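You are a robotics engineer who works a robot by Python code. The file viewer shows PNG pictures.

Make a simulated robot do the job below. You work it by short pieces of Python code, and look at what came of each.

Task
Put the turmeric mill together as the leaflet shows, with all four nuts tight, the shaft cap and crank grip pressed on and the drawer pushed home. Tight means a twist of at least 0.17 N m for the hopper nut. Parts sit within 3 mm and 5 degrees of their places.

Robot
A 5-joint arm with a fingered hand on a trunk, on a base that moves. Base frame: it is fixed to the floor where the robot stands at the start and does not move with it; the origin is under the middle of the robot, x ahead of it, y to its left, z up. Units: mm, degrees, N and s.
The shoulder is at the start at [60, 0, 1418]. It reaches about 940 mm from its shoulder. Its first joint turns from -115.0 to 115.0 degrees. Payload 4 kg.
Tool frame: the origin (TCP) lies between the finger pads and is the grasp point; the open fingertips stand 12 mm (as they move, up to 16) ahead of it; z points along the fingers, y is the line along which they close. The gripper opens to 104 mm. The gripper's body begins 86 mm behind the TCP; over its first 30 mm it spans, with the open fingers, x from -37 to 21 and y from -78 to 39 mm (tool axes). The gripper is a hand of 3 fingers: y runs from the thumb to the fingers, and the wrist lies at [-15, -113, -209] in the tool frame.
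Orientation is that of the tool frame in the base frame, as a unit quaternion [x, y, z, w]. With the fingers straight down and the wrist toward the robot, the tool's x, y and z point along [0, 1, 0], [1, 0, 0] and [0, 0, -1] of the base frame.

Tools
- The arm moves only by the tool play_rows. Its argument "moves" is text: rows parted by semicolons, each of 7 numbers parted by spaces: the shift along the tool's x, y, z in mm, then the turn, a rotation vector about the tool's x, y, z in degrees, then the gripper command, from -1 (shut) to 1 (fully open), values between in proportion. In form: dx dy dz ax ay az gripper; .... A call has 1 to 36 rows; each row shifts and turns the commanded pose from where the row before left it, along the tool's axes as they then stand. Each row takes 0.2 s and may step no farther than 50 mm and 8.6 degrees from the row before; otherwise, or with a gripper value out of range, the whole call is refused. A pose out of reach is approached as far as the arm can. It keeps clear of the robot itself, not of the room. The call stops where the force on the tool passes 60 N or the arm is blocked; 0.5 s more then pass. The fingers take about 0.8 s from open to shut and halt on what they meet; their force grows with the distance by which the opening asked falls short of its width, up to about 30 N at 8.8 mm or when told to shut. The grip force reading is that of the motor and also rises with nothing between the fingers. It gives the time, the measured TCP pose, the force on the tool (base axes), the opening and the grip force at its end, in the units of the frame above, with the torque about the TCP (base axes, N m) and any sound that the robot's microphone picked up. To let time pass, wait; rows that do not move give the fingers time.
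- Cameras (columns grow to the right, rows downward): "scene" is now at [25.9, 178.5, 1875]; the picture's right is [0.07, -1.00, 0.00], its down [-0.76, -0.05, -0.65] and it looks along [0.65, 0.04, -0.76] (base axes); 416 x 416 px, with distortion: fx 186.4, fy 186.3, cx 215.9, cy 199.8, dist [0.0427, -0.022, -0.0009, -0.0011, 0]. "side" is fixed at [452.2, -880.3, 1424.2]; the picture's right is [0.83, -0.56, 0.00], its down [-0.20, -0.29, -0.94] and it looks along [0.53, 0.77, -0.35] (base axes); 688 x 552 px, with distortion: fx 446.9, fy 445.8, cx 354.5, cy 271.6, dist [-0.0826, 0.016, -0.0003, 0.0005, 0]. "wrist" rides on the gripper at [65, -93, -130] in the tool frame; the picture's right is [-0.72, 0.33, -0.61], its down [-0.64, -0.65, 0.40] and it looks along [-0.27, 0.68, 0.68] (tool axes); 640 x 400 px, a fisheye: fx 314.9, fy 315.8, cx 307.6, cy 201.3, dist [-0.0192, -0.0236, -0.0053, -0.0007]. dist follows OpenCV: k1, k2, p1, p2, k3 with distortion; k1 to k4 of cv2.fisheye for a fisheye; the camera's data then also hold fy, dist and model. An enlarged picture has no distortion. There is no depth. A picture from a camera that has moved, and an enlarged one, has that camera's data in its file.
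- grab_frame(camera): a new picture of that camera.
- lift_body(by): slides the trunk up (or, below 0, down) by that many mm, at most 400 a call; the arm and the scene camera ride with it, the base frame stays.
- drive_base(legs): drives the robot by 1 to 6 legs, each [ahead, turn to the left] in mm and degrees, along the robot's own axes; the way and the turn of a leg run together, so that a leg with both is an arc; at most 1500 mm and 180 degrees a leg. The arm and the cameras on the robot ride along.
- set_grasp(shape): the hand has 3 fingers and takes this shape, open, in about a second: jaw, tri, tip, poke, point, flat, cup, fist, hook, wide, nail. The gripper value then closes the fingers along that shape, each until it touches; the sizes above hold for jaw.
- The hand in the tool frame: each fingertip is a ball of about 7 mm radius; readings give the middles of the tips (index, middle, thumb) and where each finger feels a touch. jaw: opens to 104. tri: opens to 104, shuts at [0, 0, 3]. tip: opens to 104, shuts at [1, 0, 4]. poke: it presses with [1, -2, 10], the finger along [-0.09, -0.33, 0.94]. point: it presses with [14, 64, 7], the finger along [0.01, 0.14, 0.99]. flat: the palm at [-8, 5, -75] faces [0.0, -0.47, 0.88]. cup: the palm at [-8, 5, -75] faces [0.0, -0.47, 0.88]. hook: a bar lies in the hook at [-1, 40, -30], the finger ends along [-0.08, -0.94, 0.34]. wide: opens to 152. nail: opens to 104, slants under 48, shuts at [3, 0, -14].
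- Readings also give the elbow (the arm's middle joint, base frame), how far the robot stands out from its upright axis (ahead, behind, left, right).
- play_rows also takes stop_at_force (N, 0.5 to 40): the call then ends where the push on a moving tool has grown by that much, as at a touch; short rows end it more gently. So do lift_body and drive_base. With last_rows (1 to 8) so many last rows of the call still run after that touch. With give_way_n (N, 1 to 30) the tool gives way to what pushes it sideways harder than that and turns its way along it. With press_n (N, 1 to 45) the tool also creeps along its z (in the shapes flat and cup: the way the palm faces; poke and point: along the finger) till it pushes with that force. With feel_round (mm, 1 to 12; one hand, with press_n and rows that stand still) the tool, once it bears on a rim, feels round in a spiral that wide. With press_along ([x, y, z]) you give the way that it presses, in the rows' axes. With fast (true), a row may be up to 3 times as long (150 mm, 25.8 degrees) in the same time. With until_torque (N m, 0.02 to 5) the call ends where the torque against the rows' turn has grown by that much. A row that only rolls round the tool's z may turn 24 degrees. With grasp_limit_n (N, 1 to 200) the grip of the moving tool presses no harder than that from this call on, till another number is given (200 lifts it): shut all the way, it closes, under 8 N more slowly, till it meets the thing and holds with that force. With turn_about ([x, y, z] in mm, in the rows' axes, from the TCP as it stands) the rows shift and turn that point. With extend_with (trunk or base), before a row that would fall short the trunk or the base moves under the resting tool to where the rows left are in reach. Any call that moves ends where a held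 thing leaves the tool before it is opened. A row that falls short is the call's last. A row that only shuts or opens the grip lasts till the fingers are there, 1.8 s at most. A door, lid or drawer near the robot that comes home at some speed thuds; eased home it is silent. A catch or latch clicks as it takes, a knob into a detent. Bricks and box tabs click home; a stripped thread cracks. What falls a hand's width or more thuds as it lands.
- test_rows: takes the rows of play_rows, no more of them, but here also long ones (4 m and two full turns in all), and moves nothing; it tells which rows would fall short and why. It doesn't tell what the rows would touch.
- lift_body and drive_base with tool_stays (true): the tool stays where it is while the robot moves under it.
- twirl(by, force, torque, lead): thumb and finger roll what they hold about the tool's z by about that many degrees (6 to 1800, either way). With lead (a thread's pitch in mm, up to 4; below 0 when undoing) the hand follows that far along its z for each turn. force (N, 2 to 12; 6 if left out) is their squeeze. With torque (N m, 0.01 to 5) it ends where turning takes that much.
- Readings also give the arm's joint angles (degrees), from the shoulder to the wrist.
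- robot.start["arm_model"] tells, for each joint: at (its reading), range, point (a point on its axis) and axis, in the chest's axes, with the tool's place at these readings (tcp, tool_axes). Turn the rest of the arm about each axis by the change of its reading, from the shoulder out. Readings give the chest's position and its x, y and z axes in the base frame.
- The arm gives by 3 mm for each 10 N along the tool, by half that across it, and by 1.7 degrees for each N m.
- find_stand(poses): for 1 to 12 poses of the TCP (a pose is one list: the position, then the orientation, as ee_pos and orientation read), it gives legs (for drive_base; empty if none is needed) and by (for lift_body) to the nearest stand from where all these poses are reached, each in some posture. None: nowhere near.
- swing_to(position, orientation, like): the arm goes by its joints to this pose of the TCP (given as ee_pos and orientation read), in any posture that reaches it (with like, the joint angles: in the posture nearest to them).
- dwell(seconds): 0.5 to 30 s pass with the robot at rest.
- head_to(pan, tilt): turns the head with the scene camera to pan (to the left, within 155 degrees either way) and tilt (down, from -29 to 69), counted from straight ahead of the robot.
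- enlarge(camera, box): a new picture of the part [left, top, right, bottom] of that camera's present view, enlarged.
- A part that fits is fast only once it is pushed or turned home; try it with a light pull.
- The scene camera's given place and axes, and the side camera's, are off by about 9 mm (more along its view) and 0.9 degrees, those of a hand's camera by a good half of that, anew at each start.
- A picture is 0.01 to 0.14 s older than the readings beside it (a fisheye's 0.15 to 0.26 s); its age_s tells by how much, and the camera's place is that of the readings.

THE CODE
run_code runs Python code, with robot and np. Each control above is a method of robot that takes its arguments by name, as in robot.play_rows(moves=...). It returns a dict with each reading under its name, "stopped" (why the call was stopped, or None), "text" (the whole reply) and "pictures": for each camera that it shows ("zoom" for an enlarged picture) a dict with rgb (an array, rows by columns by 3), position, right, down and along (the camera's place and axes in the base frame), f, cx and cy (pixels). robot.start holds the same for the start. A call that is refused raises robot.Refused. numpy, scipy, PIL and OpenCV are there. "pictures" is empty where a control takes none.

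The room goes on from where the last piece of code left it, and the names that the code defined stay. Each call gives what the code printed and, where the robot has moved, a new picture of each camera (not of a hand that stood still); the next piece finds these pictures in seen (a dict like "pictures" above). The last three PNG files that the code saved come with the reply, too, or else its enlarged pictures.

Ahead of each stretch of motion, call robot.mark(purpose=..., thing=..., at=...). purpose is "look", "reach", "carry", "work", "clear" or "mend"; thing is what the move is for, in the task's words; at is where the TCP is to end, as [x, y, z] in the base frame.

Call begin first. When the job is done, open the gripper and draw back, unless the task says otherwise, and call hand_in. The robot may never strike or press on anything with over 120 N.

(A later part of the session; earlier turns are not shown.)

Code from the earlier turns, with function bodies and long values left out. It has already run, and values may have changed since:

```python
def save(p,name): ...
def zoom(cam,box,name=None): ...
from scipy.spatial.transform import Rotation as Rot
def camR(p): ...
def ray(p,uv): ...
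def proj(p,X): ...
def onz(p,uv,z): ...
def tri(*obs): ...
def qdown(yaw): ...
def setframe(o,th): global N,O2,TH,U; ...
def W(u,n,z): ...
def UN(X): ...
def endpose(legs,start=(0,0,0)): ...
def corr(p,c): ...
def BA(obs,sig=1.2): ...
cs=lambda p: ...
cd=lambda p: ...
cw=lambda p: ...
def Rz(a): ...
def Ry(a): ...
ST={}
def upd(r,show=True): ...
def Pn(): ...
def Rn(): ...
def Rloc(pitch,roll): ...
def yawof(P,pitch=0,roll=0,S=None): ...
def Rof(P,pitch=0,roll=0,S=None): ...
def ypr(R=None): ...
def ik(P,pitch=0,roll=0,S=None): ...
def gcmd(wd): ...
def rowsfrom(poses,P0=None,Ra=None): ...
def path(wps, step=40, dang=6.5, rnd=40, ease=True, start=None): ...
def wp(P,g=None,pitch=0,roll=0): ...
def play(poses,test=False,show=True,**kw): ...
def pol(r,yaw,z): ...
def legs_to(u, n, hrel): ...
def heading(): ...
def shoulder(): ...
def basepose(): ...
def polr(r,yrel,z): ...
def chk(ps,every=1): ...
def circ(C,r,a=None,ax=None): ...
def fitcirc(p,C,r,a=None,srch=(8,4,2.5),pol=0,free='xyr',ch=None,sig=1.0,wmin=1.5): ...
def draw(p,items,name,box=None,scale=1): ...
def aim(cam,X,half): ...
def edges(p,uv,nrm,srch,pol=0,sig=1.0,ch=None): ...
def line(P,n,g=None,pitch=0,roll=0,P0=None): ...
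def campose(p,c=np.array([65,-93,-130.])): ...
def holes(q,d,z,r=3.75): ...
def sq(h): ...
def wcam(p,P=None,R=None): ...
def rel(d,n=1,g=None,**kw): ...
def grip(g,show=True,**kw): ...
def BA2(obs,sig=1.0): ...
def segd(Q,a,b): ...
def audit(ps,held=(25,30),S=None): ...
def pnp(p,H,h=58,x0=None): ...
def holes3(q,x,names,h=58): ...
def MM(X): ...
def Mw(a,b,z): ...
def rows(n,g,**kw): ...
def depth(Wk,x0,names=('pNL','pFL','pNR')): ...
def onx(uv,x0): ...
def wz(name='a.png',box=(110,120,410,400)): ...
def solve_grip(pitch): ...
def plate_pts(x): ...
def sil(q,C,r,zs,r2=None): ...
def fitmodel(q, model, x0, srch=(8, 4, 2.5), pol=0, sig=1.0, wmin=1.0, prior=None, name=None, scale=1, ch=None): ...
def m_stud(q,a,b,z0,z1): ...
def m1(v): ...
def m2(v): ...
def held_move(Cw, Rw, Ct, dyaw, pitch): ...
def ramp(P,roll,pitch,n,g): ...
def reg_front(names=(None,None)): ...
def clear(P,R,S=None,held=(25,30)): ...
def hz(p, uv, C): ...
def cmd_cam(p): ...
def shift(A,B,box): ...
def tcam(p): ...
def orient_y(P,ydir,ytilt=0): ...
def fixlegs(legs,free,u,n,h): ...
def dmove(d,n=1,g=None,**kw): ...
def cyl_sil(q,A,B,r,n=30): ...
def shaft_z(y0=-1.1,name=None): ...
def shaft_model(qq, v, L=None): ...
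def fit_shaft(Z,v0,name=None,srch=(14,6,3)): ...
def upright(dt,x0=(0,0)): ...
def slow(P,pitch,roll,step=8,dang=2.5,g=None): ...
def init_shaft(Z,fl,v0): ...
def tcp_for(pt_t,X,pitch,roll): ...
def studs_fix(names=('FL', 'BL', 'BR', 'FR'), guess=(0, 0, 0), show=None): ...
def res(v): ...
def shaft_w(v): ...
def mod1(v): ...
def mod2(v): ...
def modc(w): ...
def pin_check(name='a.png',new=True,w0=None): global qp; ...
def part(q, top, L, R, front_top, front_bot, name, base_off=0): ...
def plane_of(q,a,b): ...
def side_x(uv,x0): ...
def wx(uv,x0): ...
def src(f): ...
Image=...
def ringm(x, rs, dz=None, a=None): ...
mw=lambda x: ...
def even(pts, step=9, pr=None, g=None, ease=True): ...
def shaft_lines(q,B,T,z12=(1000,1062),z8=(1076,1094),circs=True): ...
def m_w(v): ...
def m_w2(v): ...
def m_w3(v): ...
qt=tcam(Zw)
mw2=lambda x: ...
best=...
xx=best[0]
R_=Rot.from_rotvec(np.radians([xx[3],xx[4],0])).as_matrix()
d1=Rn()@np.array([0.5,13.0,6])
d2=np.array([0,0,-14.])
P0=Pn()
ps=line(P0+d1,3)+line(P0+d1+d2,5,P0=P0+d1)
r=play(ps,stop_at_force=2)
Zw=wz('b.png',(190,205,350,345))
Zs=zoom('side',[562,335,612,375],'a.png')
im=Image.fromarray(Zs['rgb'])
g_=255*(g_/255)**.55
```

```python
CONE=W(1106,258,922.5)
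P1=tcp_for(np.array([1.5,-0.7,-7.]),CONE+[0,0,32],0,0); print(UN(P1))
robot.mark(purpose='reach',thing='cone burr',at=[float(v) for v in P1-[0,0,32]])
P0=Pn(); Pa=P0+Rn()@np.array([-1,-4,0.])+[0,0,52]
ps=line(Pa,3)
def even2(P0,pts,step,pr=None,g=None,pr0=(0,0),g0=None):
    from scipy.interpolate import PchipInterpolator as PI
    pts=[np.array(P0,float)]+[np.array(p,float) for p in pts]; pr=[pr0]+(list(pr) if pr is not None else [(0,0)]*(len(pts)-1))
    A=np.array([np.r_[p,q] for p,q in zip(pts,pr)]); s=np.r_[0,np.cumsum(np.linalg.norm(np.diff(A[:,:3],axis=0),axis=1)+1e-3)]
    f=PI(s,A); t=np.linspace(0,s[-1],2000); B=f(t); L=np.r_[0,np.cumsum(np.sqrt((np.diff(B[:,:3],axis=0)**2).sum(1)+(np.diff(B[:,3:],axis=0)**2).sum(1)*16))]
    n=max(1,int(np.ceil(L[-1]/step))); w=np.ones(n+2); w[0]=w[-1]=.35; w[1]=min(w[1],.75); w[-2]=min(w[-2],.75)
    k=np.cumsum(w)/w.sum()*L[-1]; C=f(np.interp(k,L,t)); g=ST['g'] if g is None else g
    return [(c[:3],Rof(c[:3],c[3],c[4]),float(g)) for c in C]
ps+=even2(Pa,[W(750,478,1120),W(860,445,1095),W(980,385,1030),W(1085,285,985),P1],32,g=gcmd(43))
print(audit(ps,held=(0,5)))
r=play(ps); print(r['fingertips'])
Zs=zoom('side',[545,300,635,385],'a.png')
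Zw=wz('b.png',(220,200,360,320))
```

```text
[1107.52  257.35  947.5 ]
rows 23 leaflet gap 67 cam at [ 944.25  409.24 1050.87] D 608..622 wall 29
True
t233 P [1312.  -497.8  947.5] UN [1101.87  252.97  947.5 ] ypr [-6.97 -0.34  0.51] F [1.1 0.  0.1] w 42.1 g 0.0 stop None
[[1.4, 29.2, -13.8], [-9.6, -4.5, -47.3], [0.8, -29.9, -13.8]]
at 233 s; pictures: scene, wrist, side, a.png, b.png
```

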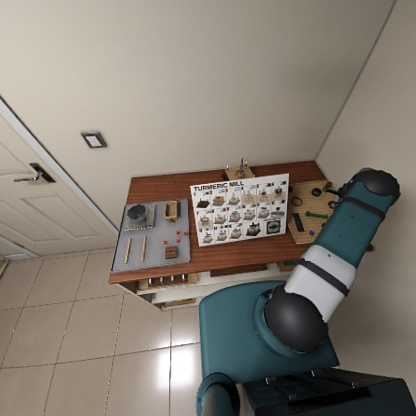

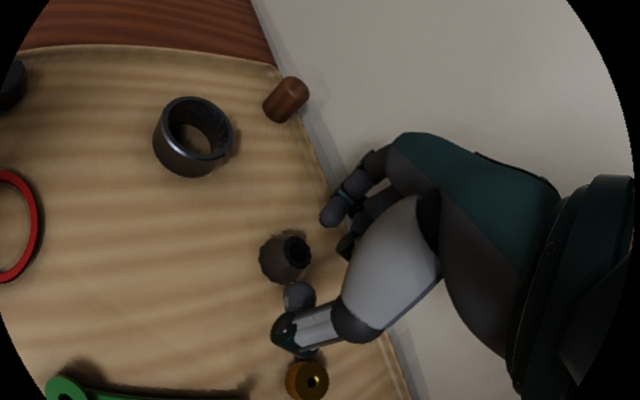

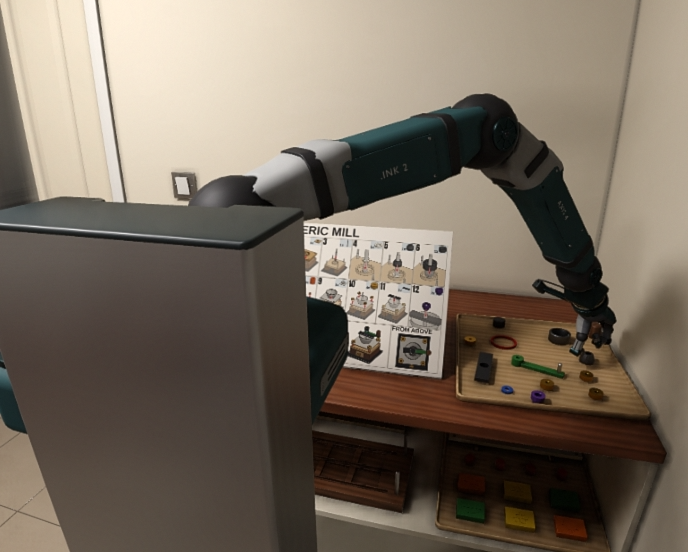

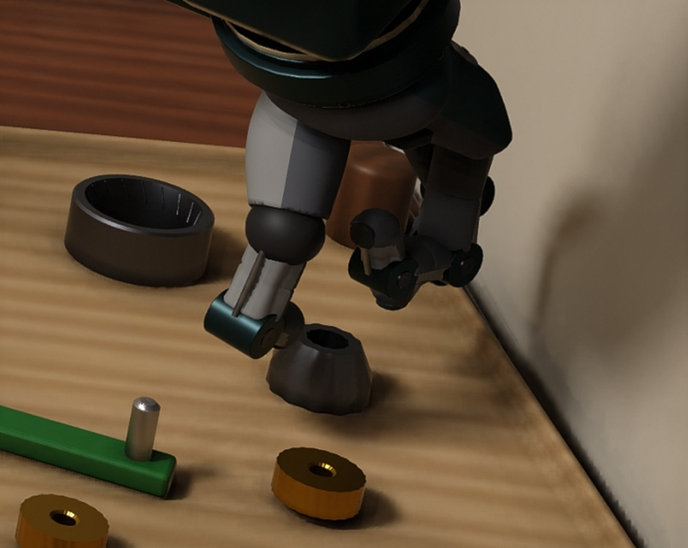

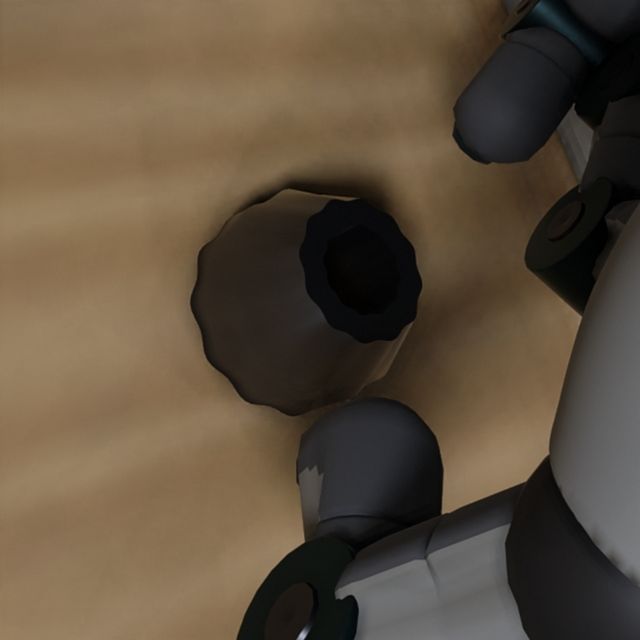

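```python
qw=wcam(Zw); qs=cd(Zs)
X,e=tri((qw,(360.5,270)),(qs,(327,338))); print(UN(X),e,Rn().T@(X-Pn()))
def azi(q,C): 
    w=q['position']-C; return np.degrees(np.arctan2(w[1],w[0]))
def m_c(v):
    C=np.r_[v[:2],922.5]; a0=azi(qw,C)
    return [circ(C,v[3],a0+np.linspace(-75,75,40)),circ(C+[0,0,v[2]],v[4],a0+180+np.linspace(-85,85,40))]
v,e,n=fitmodel(qw,m_c,np.r_[X[:2],21,15.7,9.8],srch=(12,8,6),name='b.png',prior=[5,5,2,1,1]); print(UN(np.r_[v[:2],922.5]),v[2:],e,n)
CONE=np.r_[v[:2],922.5]; print(Rn().T@(CONE-Pn()))
```

```text
[1105.3   259.17  942.56] [1.0, 1.0] [2.33 6.71 4.91]
[1104.75  259.25  922.5 ] [19.47 16.   10.53] 1.25 78
[ 2.65  6.47 24.98]
at 233 s; pictures: b.png
```

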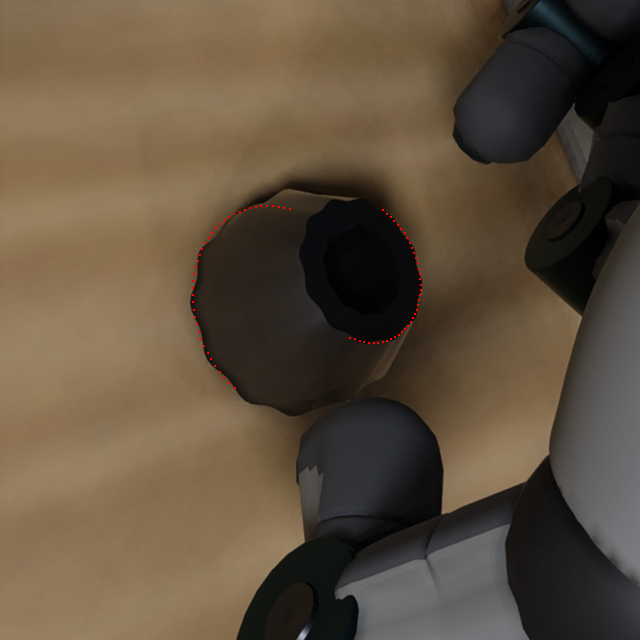

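```python
d=Rn()@np.array([1.1,6.4,0]); d[2]=0
P0=Pn(); P1=P0+d; P1[2]=920.5; Pa=P0+d; Pa[2]=938
r=play(line(Pa,2)+line(P1,4,P0=Pa)+line(P1,1,P0=P1),stop_at_force=3)
r=rows(5,ST['g'],press_n=2.5)
Zs=zoom('side',[555,320,625,380],'a.png')
Zw=wz('b.png',(245,195,365,315))
```

```text
t234 P [1320.1 -500.1  920.5] UN [1108.92  257.57  920.5 ] ypr [-7.22 -0.06 -0.41] F [-0.3 -0.3  0.2] w 42.1 g 0.1 stop None
t236 P [1321.2 -500.2  918.5] UN [1109.72  258.34  918.5 ] ypr [-7.29  0.1  -0.39] F [ 1.2 -0.8  2.1] w 42.3 g 0.1 stop None
tips [[1.1, 27.2, -14.7], [-9.7, -2.9, -47.1], [1.0, -30.1, -14.6]] touch [[5.1, 25.7, -6.5], [-3.6, 2.6, -25.5], None]
at 236 s; pictures: scene, wrist, side, a.png, b.png
```

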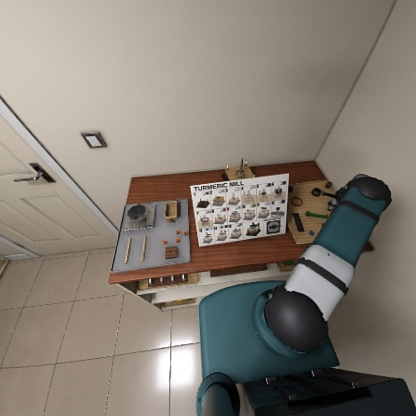

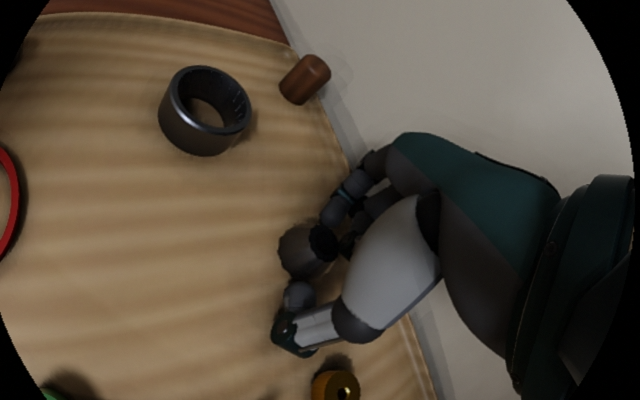

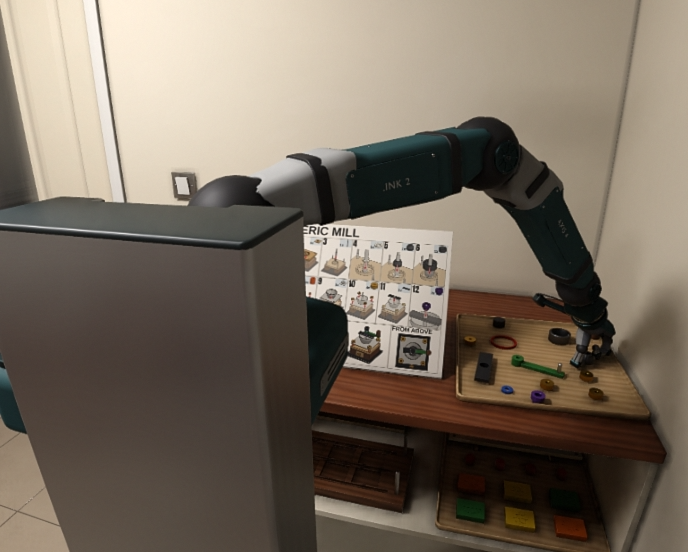

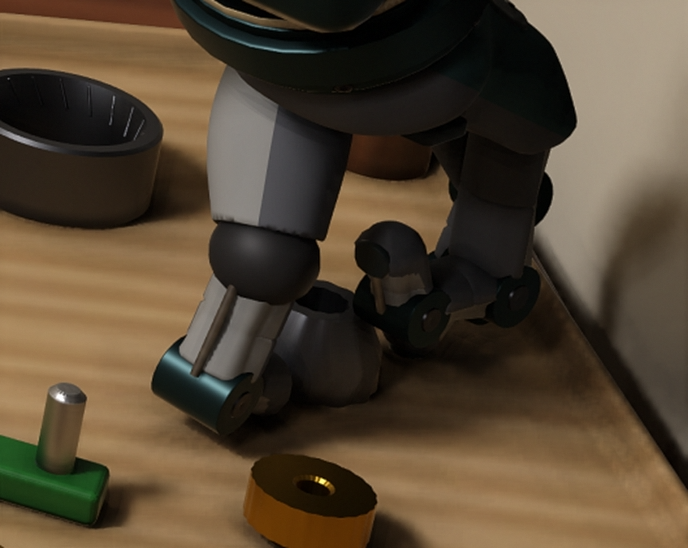

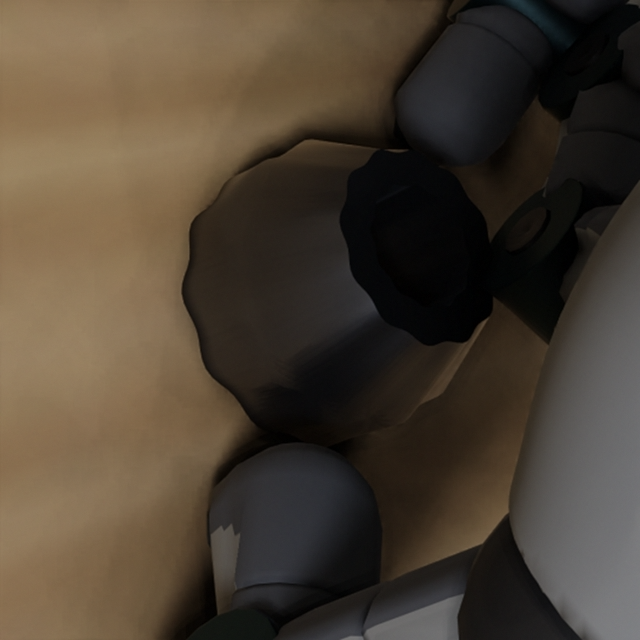

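```python
qt=tcam(Zw)
def m_ct(v,q=None):
    q=qt if q is None else q
    R=Rot.from_rotvec(np.radians([v[3],v[4],0])).as_matrix(); C=np.array(v[:3]); e1,e2,e3=R.T; w=q['position']-C; a0=np.degrees(np.arctan2(w@e2,w@e1))
    return [circ(C,15.7,a0+np.linspace(-60,60,40),(e1,e2)),circ(C-e3*20,10.1,a0+np.linspace(-110,110,40),(e1,e2)),circ(C-e3*8,15.7,a0+np.linspace(75,100,10),(e1,e2))]
for zf in (-6.3,-4):
    v,e,n=fitmodel(qt,m_ct,[3,-1,zf,0,0],srch=(14,8,6),name='b.png',prior=[5,5,.05,.1,.1]); print(v,e,n)
v,e,n=fitmodel(qt,m_ct,[3,-1,-6.3,0,0],srch=(14,8,6),name='b.png',prior=[5,5,.05,.1,.1])
```

```text
[ 5.72 -2.21 -6.3  -0.   -0.03] 1.59 76
[ 4.75 -0.6  -4.01 -0.    0.01] 1.92 83
at 236 s; pictures: b.png
```

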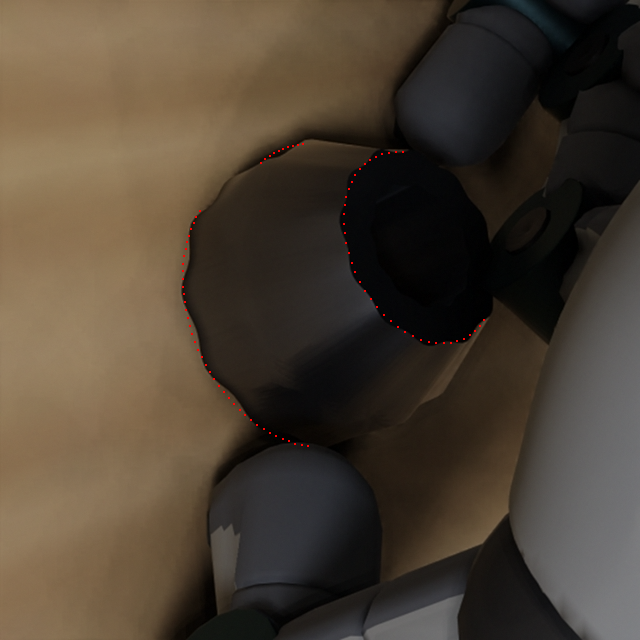

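```python
d=Rn()@np.array([3.5,-1.2,0]); d[2]=0
v1=Rn().T@np.array([0,0,2.5]); v2=Rn().T@d
mv='%.2f %.2f %.2f 0 0 0 %.3f; '%(*v1,ST['g'])+'; '.join(['%.2f %.2f %.2f 0 0 0 %.3f'%(*(v2/2),ST['g'])]*2)+'; 0 0 0 0 0 0 %.3f'%ST['g']*4
r=upd(robot.play_rows(moves=mv))
Zw=wz('b.png',(245,195,365,315)); qt=tcam(Zw)
v,e,n=fitmodel(qt,m_ct,[2.5,-1,-4.3,0,0],srch=(14,8,6),name='b.png',prior=[5,5,.05,.1,.1]); print(v,e,n, r['fingertips'],r.get('touch'))
```

```text
t237 P [1319.5 -497.1  919.7] UN [1106.26  259.09  919.7 ] ypr [-6.81  0.   -0.  ] F [ 0.1 -0.1 -0.4] w 42.2 g 0.1 stop None
[ 3.88 -1.05 -4.3  -0.02 -0.05] 1.98 86 [[1.4, 29.1, -14.0], [-9.7, -2.9, -47.1], [1.0, -30.1, -14.6]] None
at 237 s; pictures: scene, wrist, side, b.png
```

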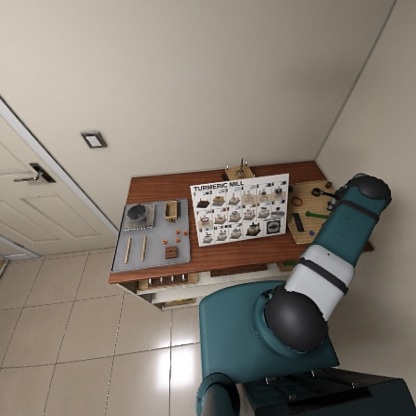

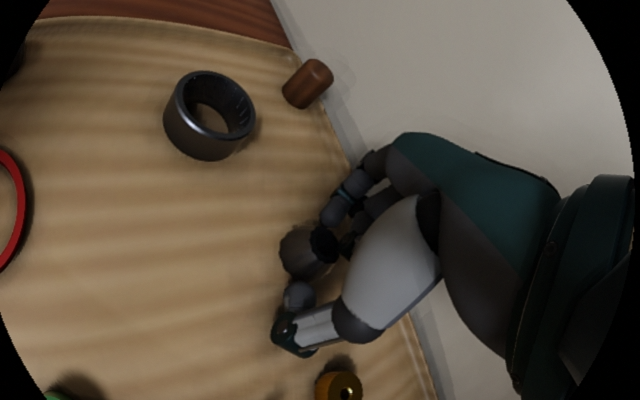

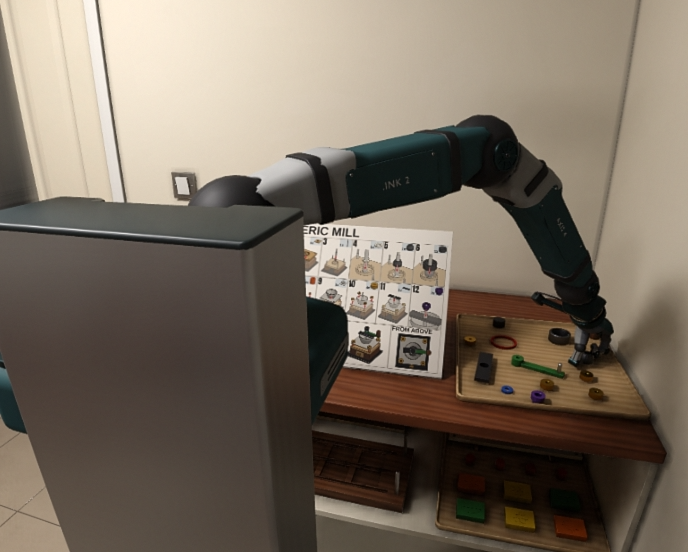

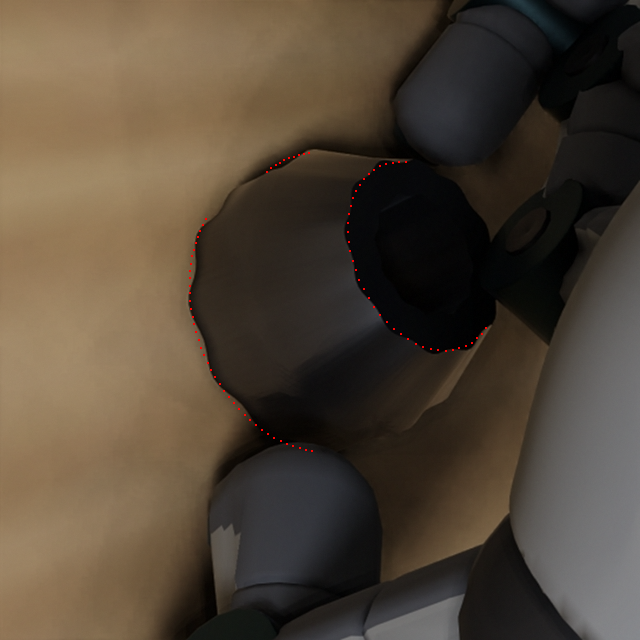

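```python
r=rows(3,ST['g'],press_n=3)
r=rows(8,-1,press_n=3,grasp_limit_n=6)
Zw=wz('a.png',(245,195,365,315)); qt=tcam(Zw)
v,e,n=fitmodel(qt,m_ct,[3.5,-1,-6.3,0,0],srch=(14,8,6),name='a.png',prior=[5,5,.05,.1,.1]); print(v,e,n)
robot.mark(purpose='carry',thing='cone burr',at=[float(a) for a in Mw(0,0,1075)])
r=dmove([0,0,12],3)
Zw=wz('b.png',(245,195,365,315)); qt=tcam(Zw)
v,e,n=fitmodel(qt,m_ct,v,srch=(14,8,6),name='b.png',prior=[1,1,2,5,5]); print(v,e,n)
Zs=zoom('side',[555,320,625,380],'c.png')
```

```text
t238 P [1319.3 -497.2  918.7] UN [1106.21  258.87  918.7 ] ypr [-7.    0.09 -0.13] F [ 0.5 -0.9  0.5] w 42.2 g 0.1 stop None
tips [[1.4, 29.1, -14.0], [-8.9, -3.2, -47.5], [1.0, -30.1, -14.6]] touch [[5.1, 25.2, -5.9], [-4.3, 1.8, -26.1], None]
t242 P [1319.3 -497.   916.4] UN [1106.06  259.    916.4 ] ypr [-7.    0.09 -0.13] F [-1.2 -0.2  3.6] w 0.1 g 5.6 stop None
tips [[4.9, 0.6, -15.6], [-8.4, -1.4, -59.0], [3.3, -11.8, -16.6]] touch [[6.6, -1.1, -12.1], None, [2.9, -7.9, -11.7]]
[ 4.14 -0.75 -6.3  -0.01  0.01] 1.03 25
t243 P [1320.  -497.   917.5] UN [1106.52  259.53  917.5 ] ypr [-7.    0.09 -0.13] F [ 0.4 -0.5  0.9] w 0.1 g 5.8 stop stopped in row 3: the held thing left the tool; the commanded pose is now the measured one
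tips [[4.9, 0.8, -14.9], [-8.4, -1.4, -59.0], [2.2, -10.5, -16.1]] touch None
[ 3.73 -4.05 -8.36  8.1  -6.01] 0.38 25
at 243 s; pictures: scene, wrist, side, a.png, b.png, c.png
```

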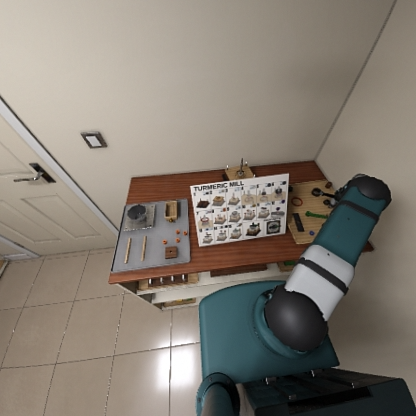

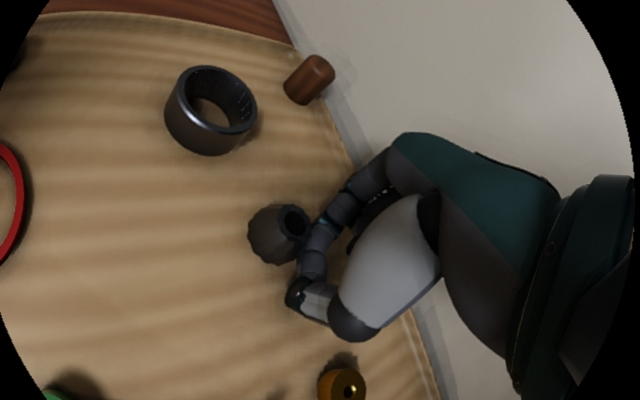

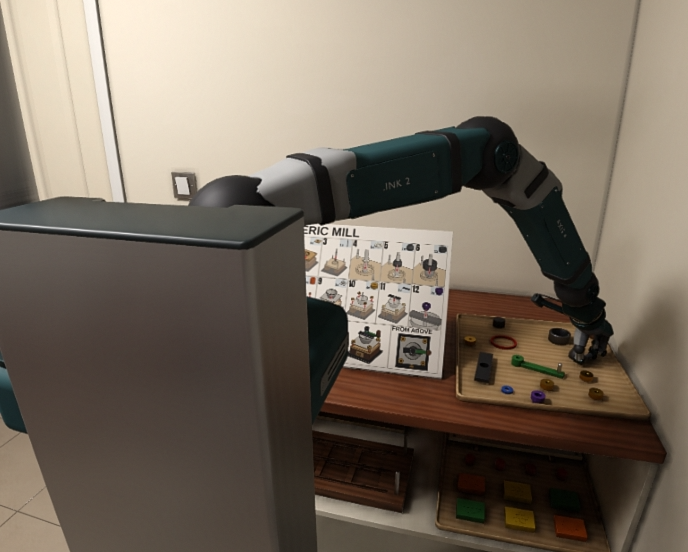

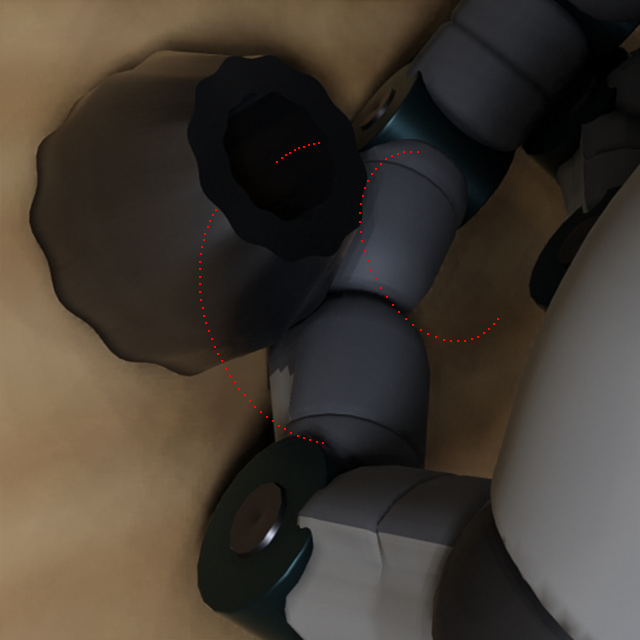

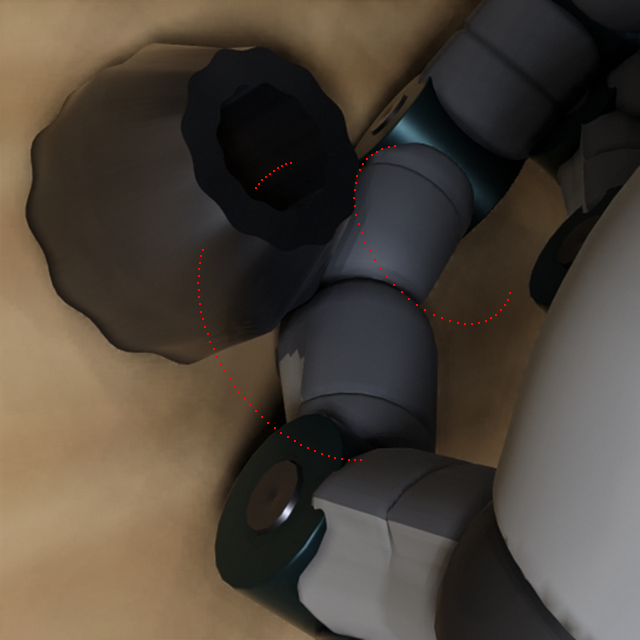

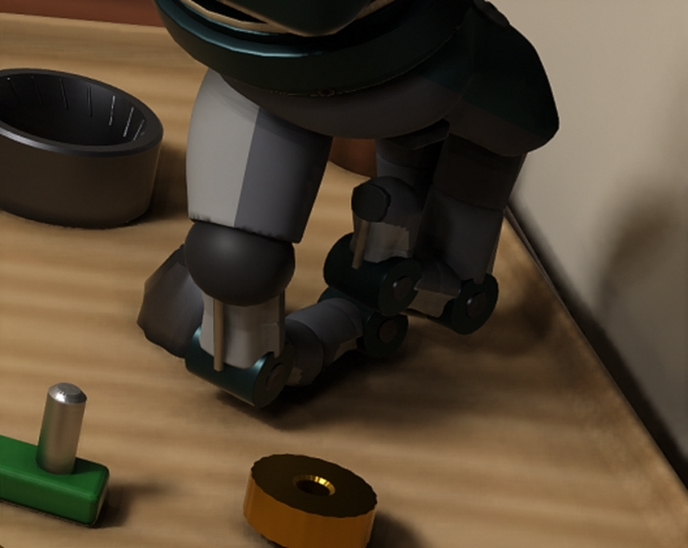

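```python
v,e,n=fitmodel(qt,m_ct,[22,3,-6.5,0,0],srch=(30,14,8,6),name='b.png',prior=[8,8,.05,.1,.1]); print(v,e,n)
CONE=Pn()+Rn()@v[:3]; print(UN(CONE))
P1=tcp_for(np.array([-1.7,0,11.]),CONE+[0,0,36],0,0); print(UN(P1))
robot.mark(purpose='mend',thing='cone burr',at=[float(a) for a in P1-[0,0,36]])
Pa=Pn()+Rn()@np.array([-2,0,0.])+[0,0,28]
r=play(line(Pa,3)+line(P1,3,P0=Pa))
r=upd(robot.set_grasp(shape='jaw')); ST['g']=1.0
r=play(line(P1-[0,0,8],4,g=gcmd(46)),grasp_limit_n=20); print(r['fingertips'])
Zw=wz('a.png',(215,200,355,340))
Zs=zoom('side',[545,310,625,380],'c.png')
```

```text
[21.83  0.08 -6.5   0.    0.01] 1.84 23
[1091.94  275.8   923.97]
[1090.76  277.03  970.97]
t244 P [1320.7 -473.6  971.4] UN [1089.33  275.43  971.4 ] ypr [-4.93  0.33  0.02] F [ 0.6 -0.5 -0.3] w 0.1 g 6.0 stop None
t245 P [1321.1 -473.8  971.2] UN [1089.75  275.6   971.2 ] ypr [-4.87  0.32  0.29] F [ 0.2 -1.  -0.2] w 91.3 g 0.0 stop None
t247 P [1322.1 -474.   962.7] UN [1090.55  276.22  962.7 ] ypr [-5.07 -0.24 -0.15] F [0.1 0.5 0. ] w 47.1 g 0.1 stop None
[[6.4, 29.8, 3.8], [-11.2, 30.1, 3.7], [0.6, -31.5, 3.3]]
at 247 s; pictures: scene, wrist, side, b.png, a.png, c.png
```

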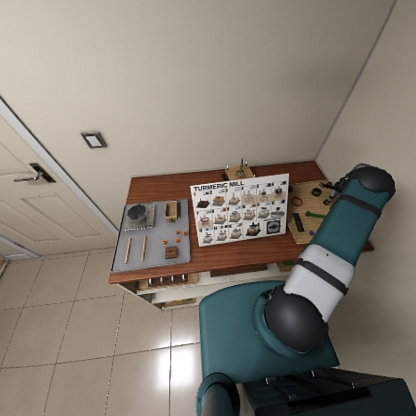

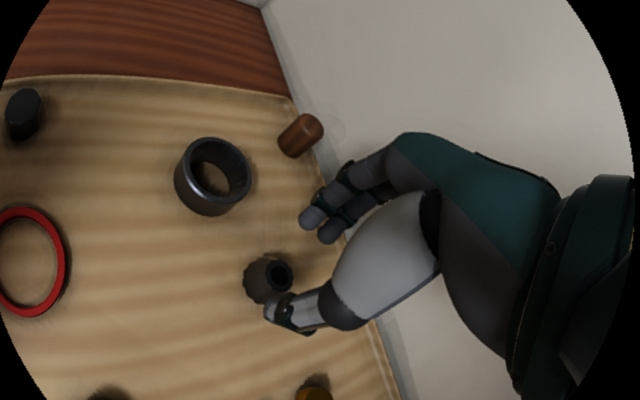

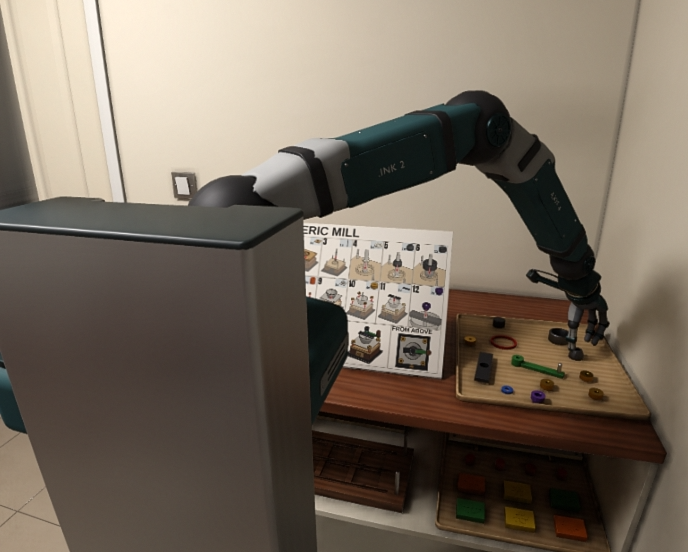

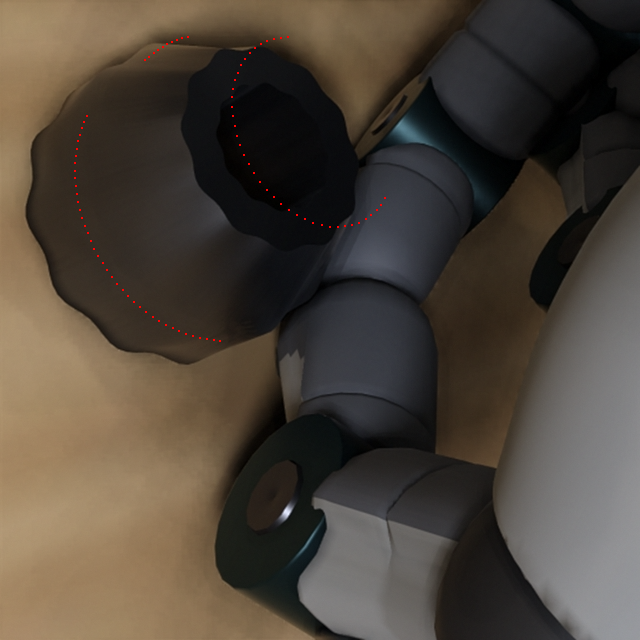

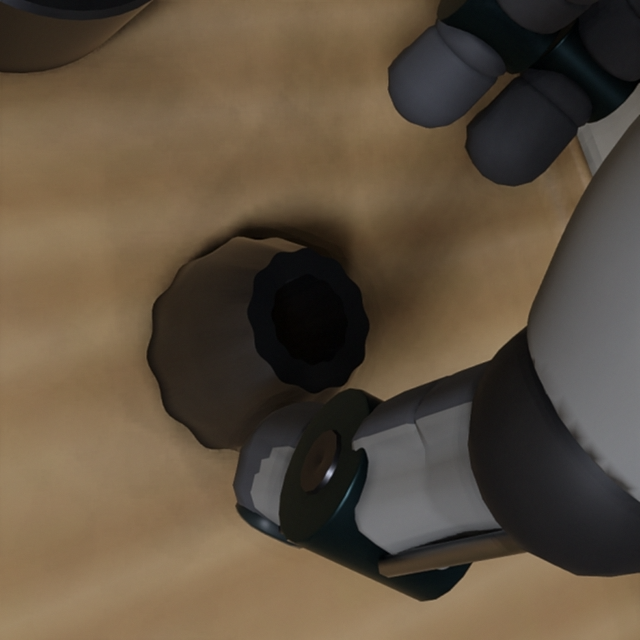

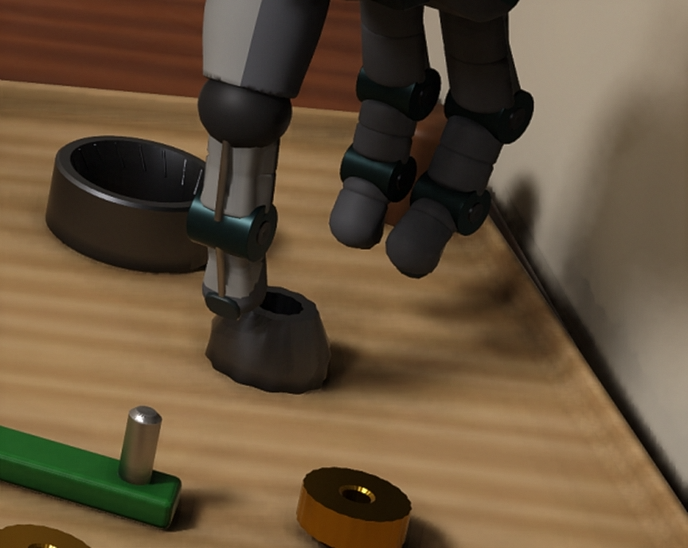

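```python
qt=tcam(Zw); qw=wcam(Zw); qs=cd(Zs)
X,e=tri((qw,(308,320)),(qs,(281,301))); print(UN(X),e,Rn().T@(X-Pn()))
def cone_fit(qt,uv,zf,name='b.png',prior=[8,8,.05,.1,.1]):
    X=onz(qt,np.array(uv,float),zf-20)
    return fitmodel(qt,lambda v:m_ct(v,qt),[X[0],X[1],zf,0,0],srch=(10,7,5),name=name,prior=prior)
for zf in (40,38): print(cone_fit(qt,(308,320),zf))
```

```text
[1086.55  272.52  943.02] [0.9, 0.9] [ 0.15 -5.36 19.7 ]
(array([ 0.62, -5.85, 40.  , -0.03, -0.02]), 1.44, 89)
(array([ 1.37, -6.51, 38.  , -1.24, -0.03]), 1.46, 89)
at 247 s; pictures: b.png
```

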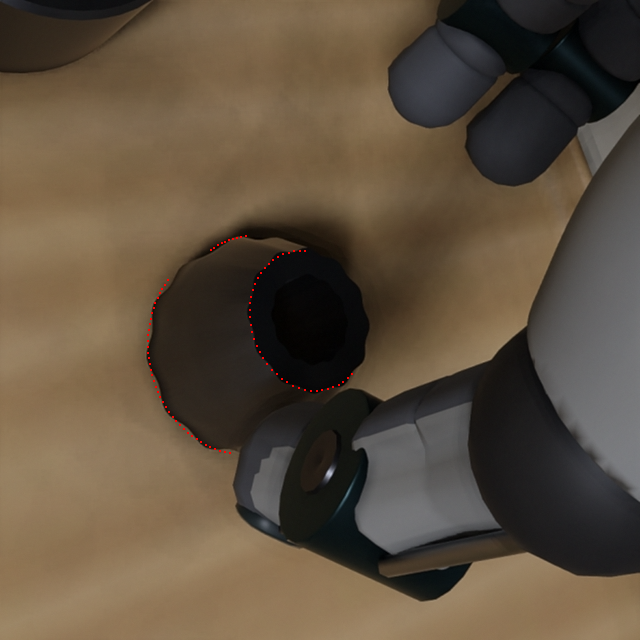

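```python
d=Rn()@np.array([3.0,-6.2,0]); d[2]=0
P0=Pn(); P1=P0+d; P1[2]=938; Pa=P0+d; Pa[2]=955
r=play(line(Pa,2)+line(P1,4,P0=Pa)+line(P1,1,P0=P1),stop_at_force=3)
r=rows(5,ST['g'],press_n=2.5)
Zw=wz('a.png',(230,205,350,325)); qt=tcam(Zw)
Zs=zoom('side',[545,315,615,380],'c.png')
```

```text
t249 P [1317.7 -470.5  936.9] UN [1085.02  275.2   936.9 ] ypr [-4.8  -0.32 -0.02] F [-0.1  0.  -0.3] w 45.6 g 0.0 stop None
t250 P [1318.4 -470.6  937. ] UN [1085.56  275.67  937.  ] ypr [-4.58 -0.17  0.26] F [ 0.4 -0.2  2.2] w 46.0 g 0.0 stop None
tips [[6.4, 29.8, 3.8], [-11.2, 30.1, 3.7], [0.6, -31.5, 3.3]] touch [[9.4, 31.7, 12.3], [-7.2, 29.6, 11.4], None]
at 250 s; pictures: scene, wrist, side, a.png, c.png
```

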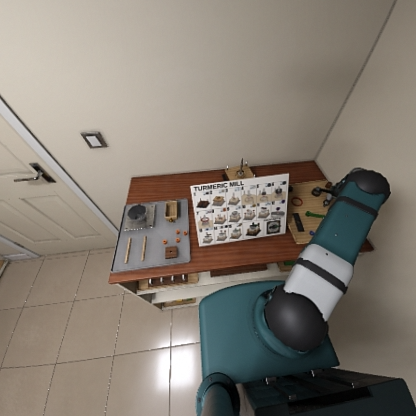

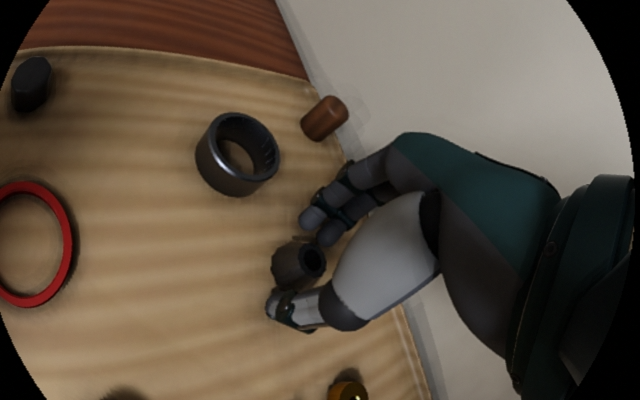

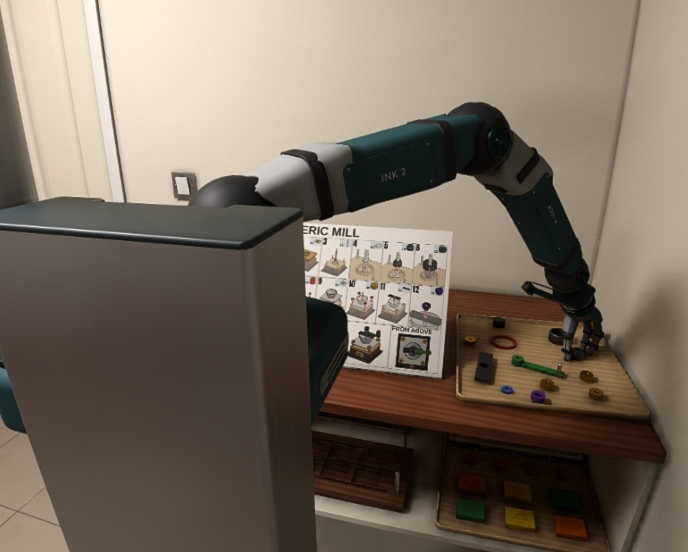

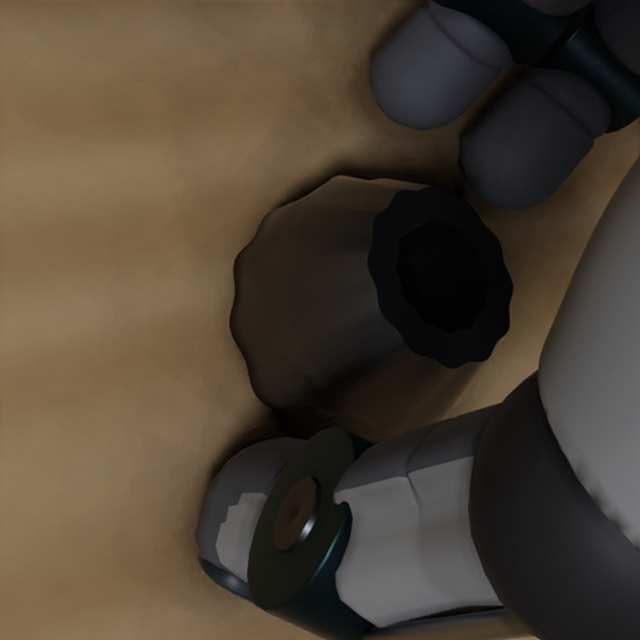

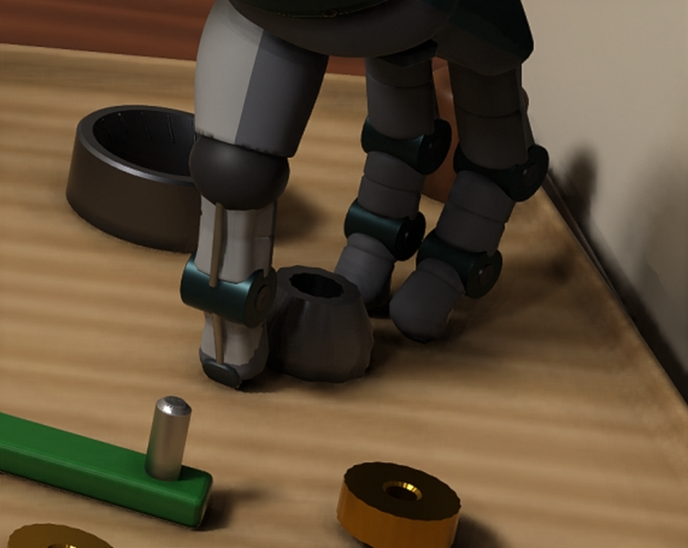

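```python
v,e,n=cone_fit(qt,(440,275),11.7); print(v,e,n)
if abs(v[0]+2)<2.5 and abs(v[1])<3.5:
    r=rows(8,-1,press_n=2.5,grasp_limit_n=6)
    Zw=wz('a.png',(230,205,350,325)); qt=tcam(Zw)
    Zs=zoom('side',[545,315,615,380],'c.png')
```

```text
[-1.93 -1.68 11.7  -0.01 -1.76] 1.57 75
t252 P [1316.5 -470.3  937.8] UN [1084.08  274.43  937.8 ] ypr [-4.69 -0.24  0.12] F [ 0.2 -0.1  0.6] w 21.8 g 6.0 stop None
tips [[6.4, 17.5, 4.4], [-11.0, 16.8, 4.2], [0.4, -21.2, 2.4]] touch [[5.3, 14.2, 5.9], [-8.8, 12.0, 3.9], [1.3, -15.8, 2.8]]
at 252 s; pictures: scene, wrist, side, b.png, a.png, c.png
```

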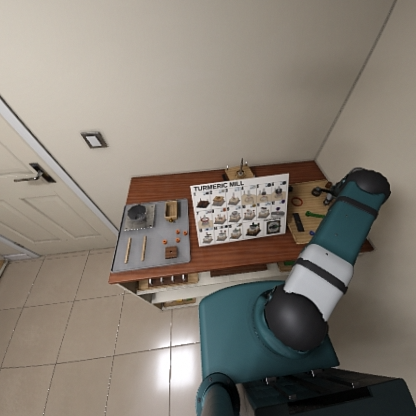

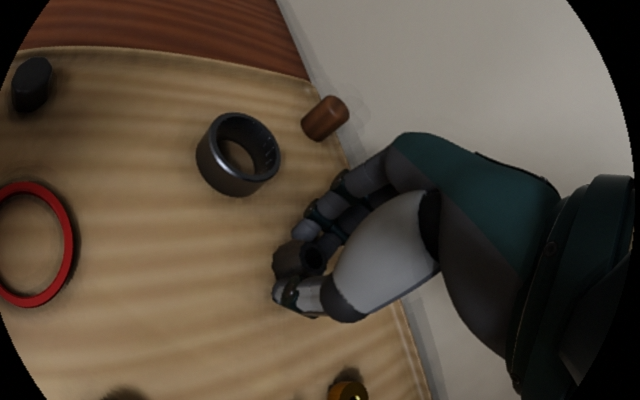

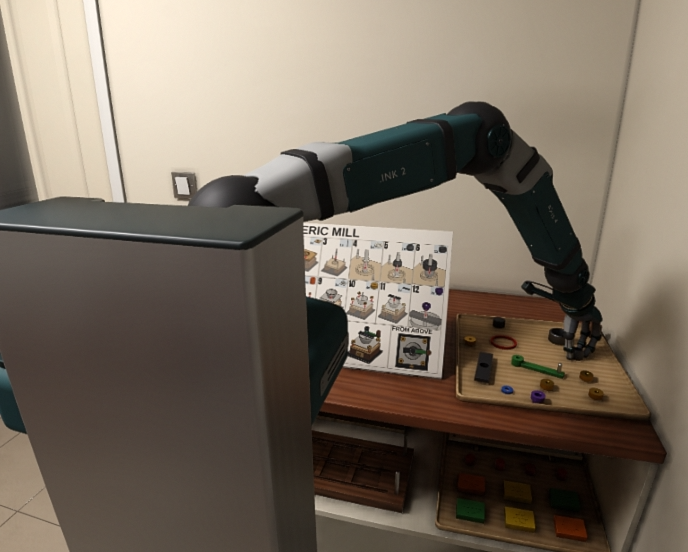

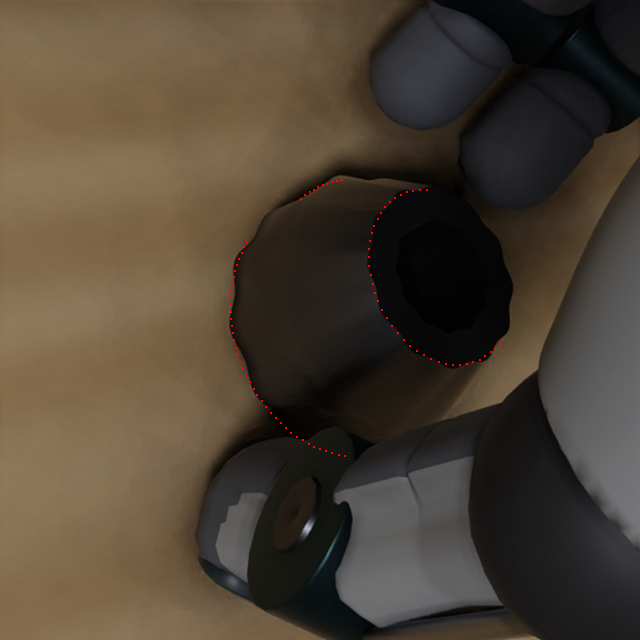

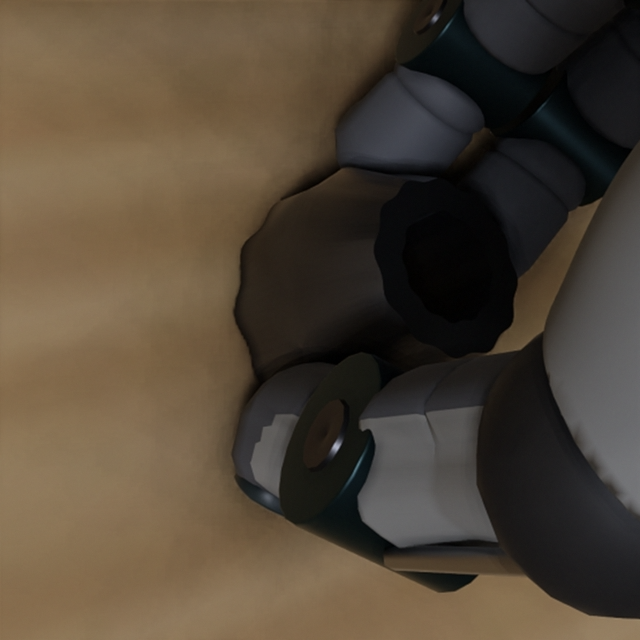

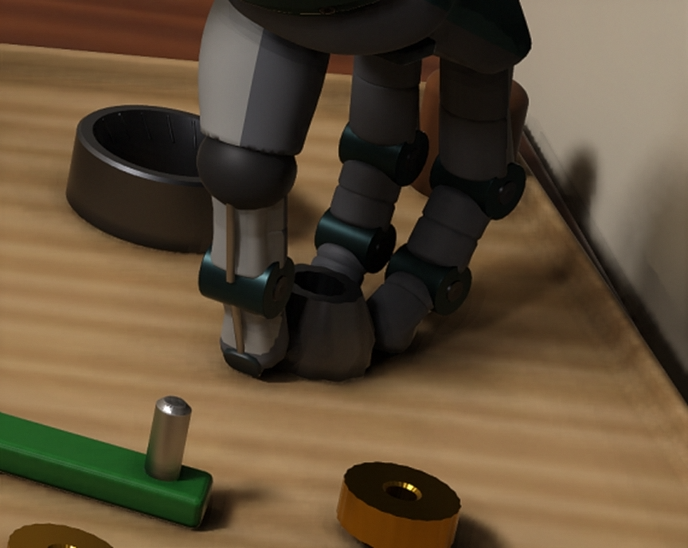

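```python
Z0=Zw
robot.mark(purpose='carry',thing='cone burr',at=[float(a) for a in Mw(0,0,1075)])
r=dmove([0,0,20],5)
Zw=wz('a.png',(230,205,350,325)); qt=tcam(Zw)
print(shift(Z0,Zw,(370,175,520,350)))
Zs=zoom('side',[545,315,615,380],'c.png')
```

```text
t253 P [1317.3 -468.8  956.6] UN [1083.48  276.02  956.6 ] ypr [-4.69 -0.24  0.12] F [-0.2  0.1 -0.2] w 21.3 g 5.5 stop None
tips [[6.4, 17.5, 4.4], [-11.0, 16.8, 4.2], [0.4, -21.2, 2.4]] touch [[5.0, 12.7, 3.9], [-9.5, 12.3, 4.1], [0.5, -15.8, 3.3]]
(np.int64(-3), np.int64(-1), 0.88)
at 253 s; pictures: scene, wrist, side, a.png, c.png
```

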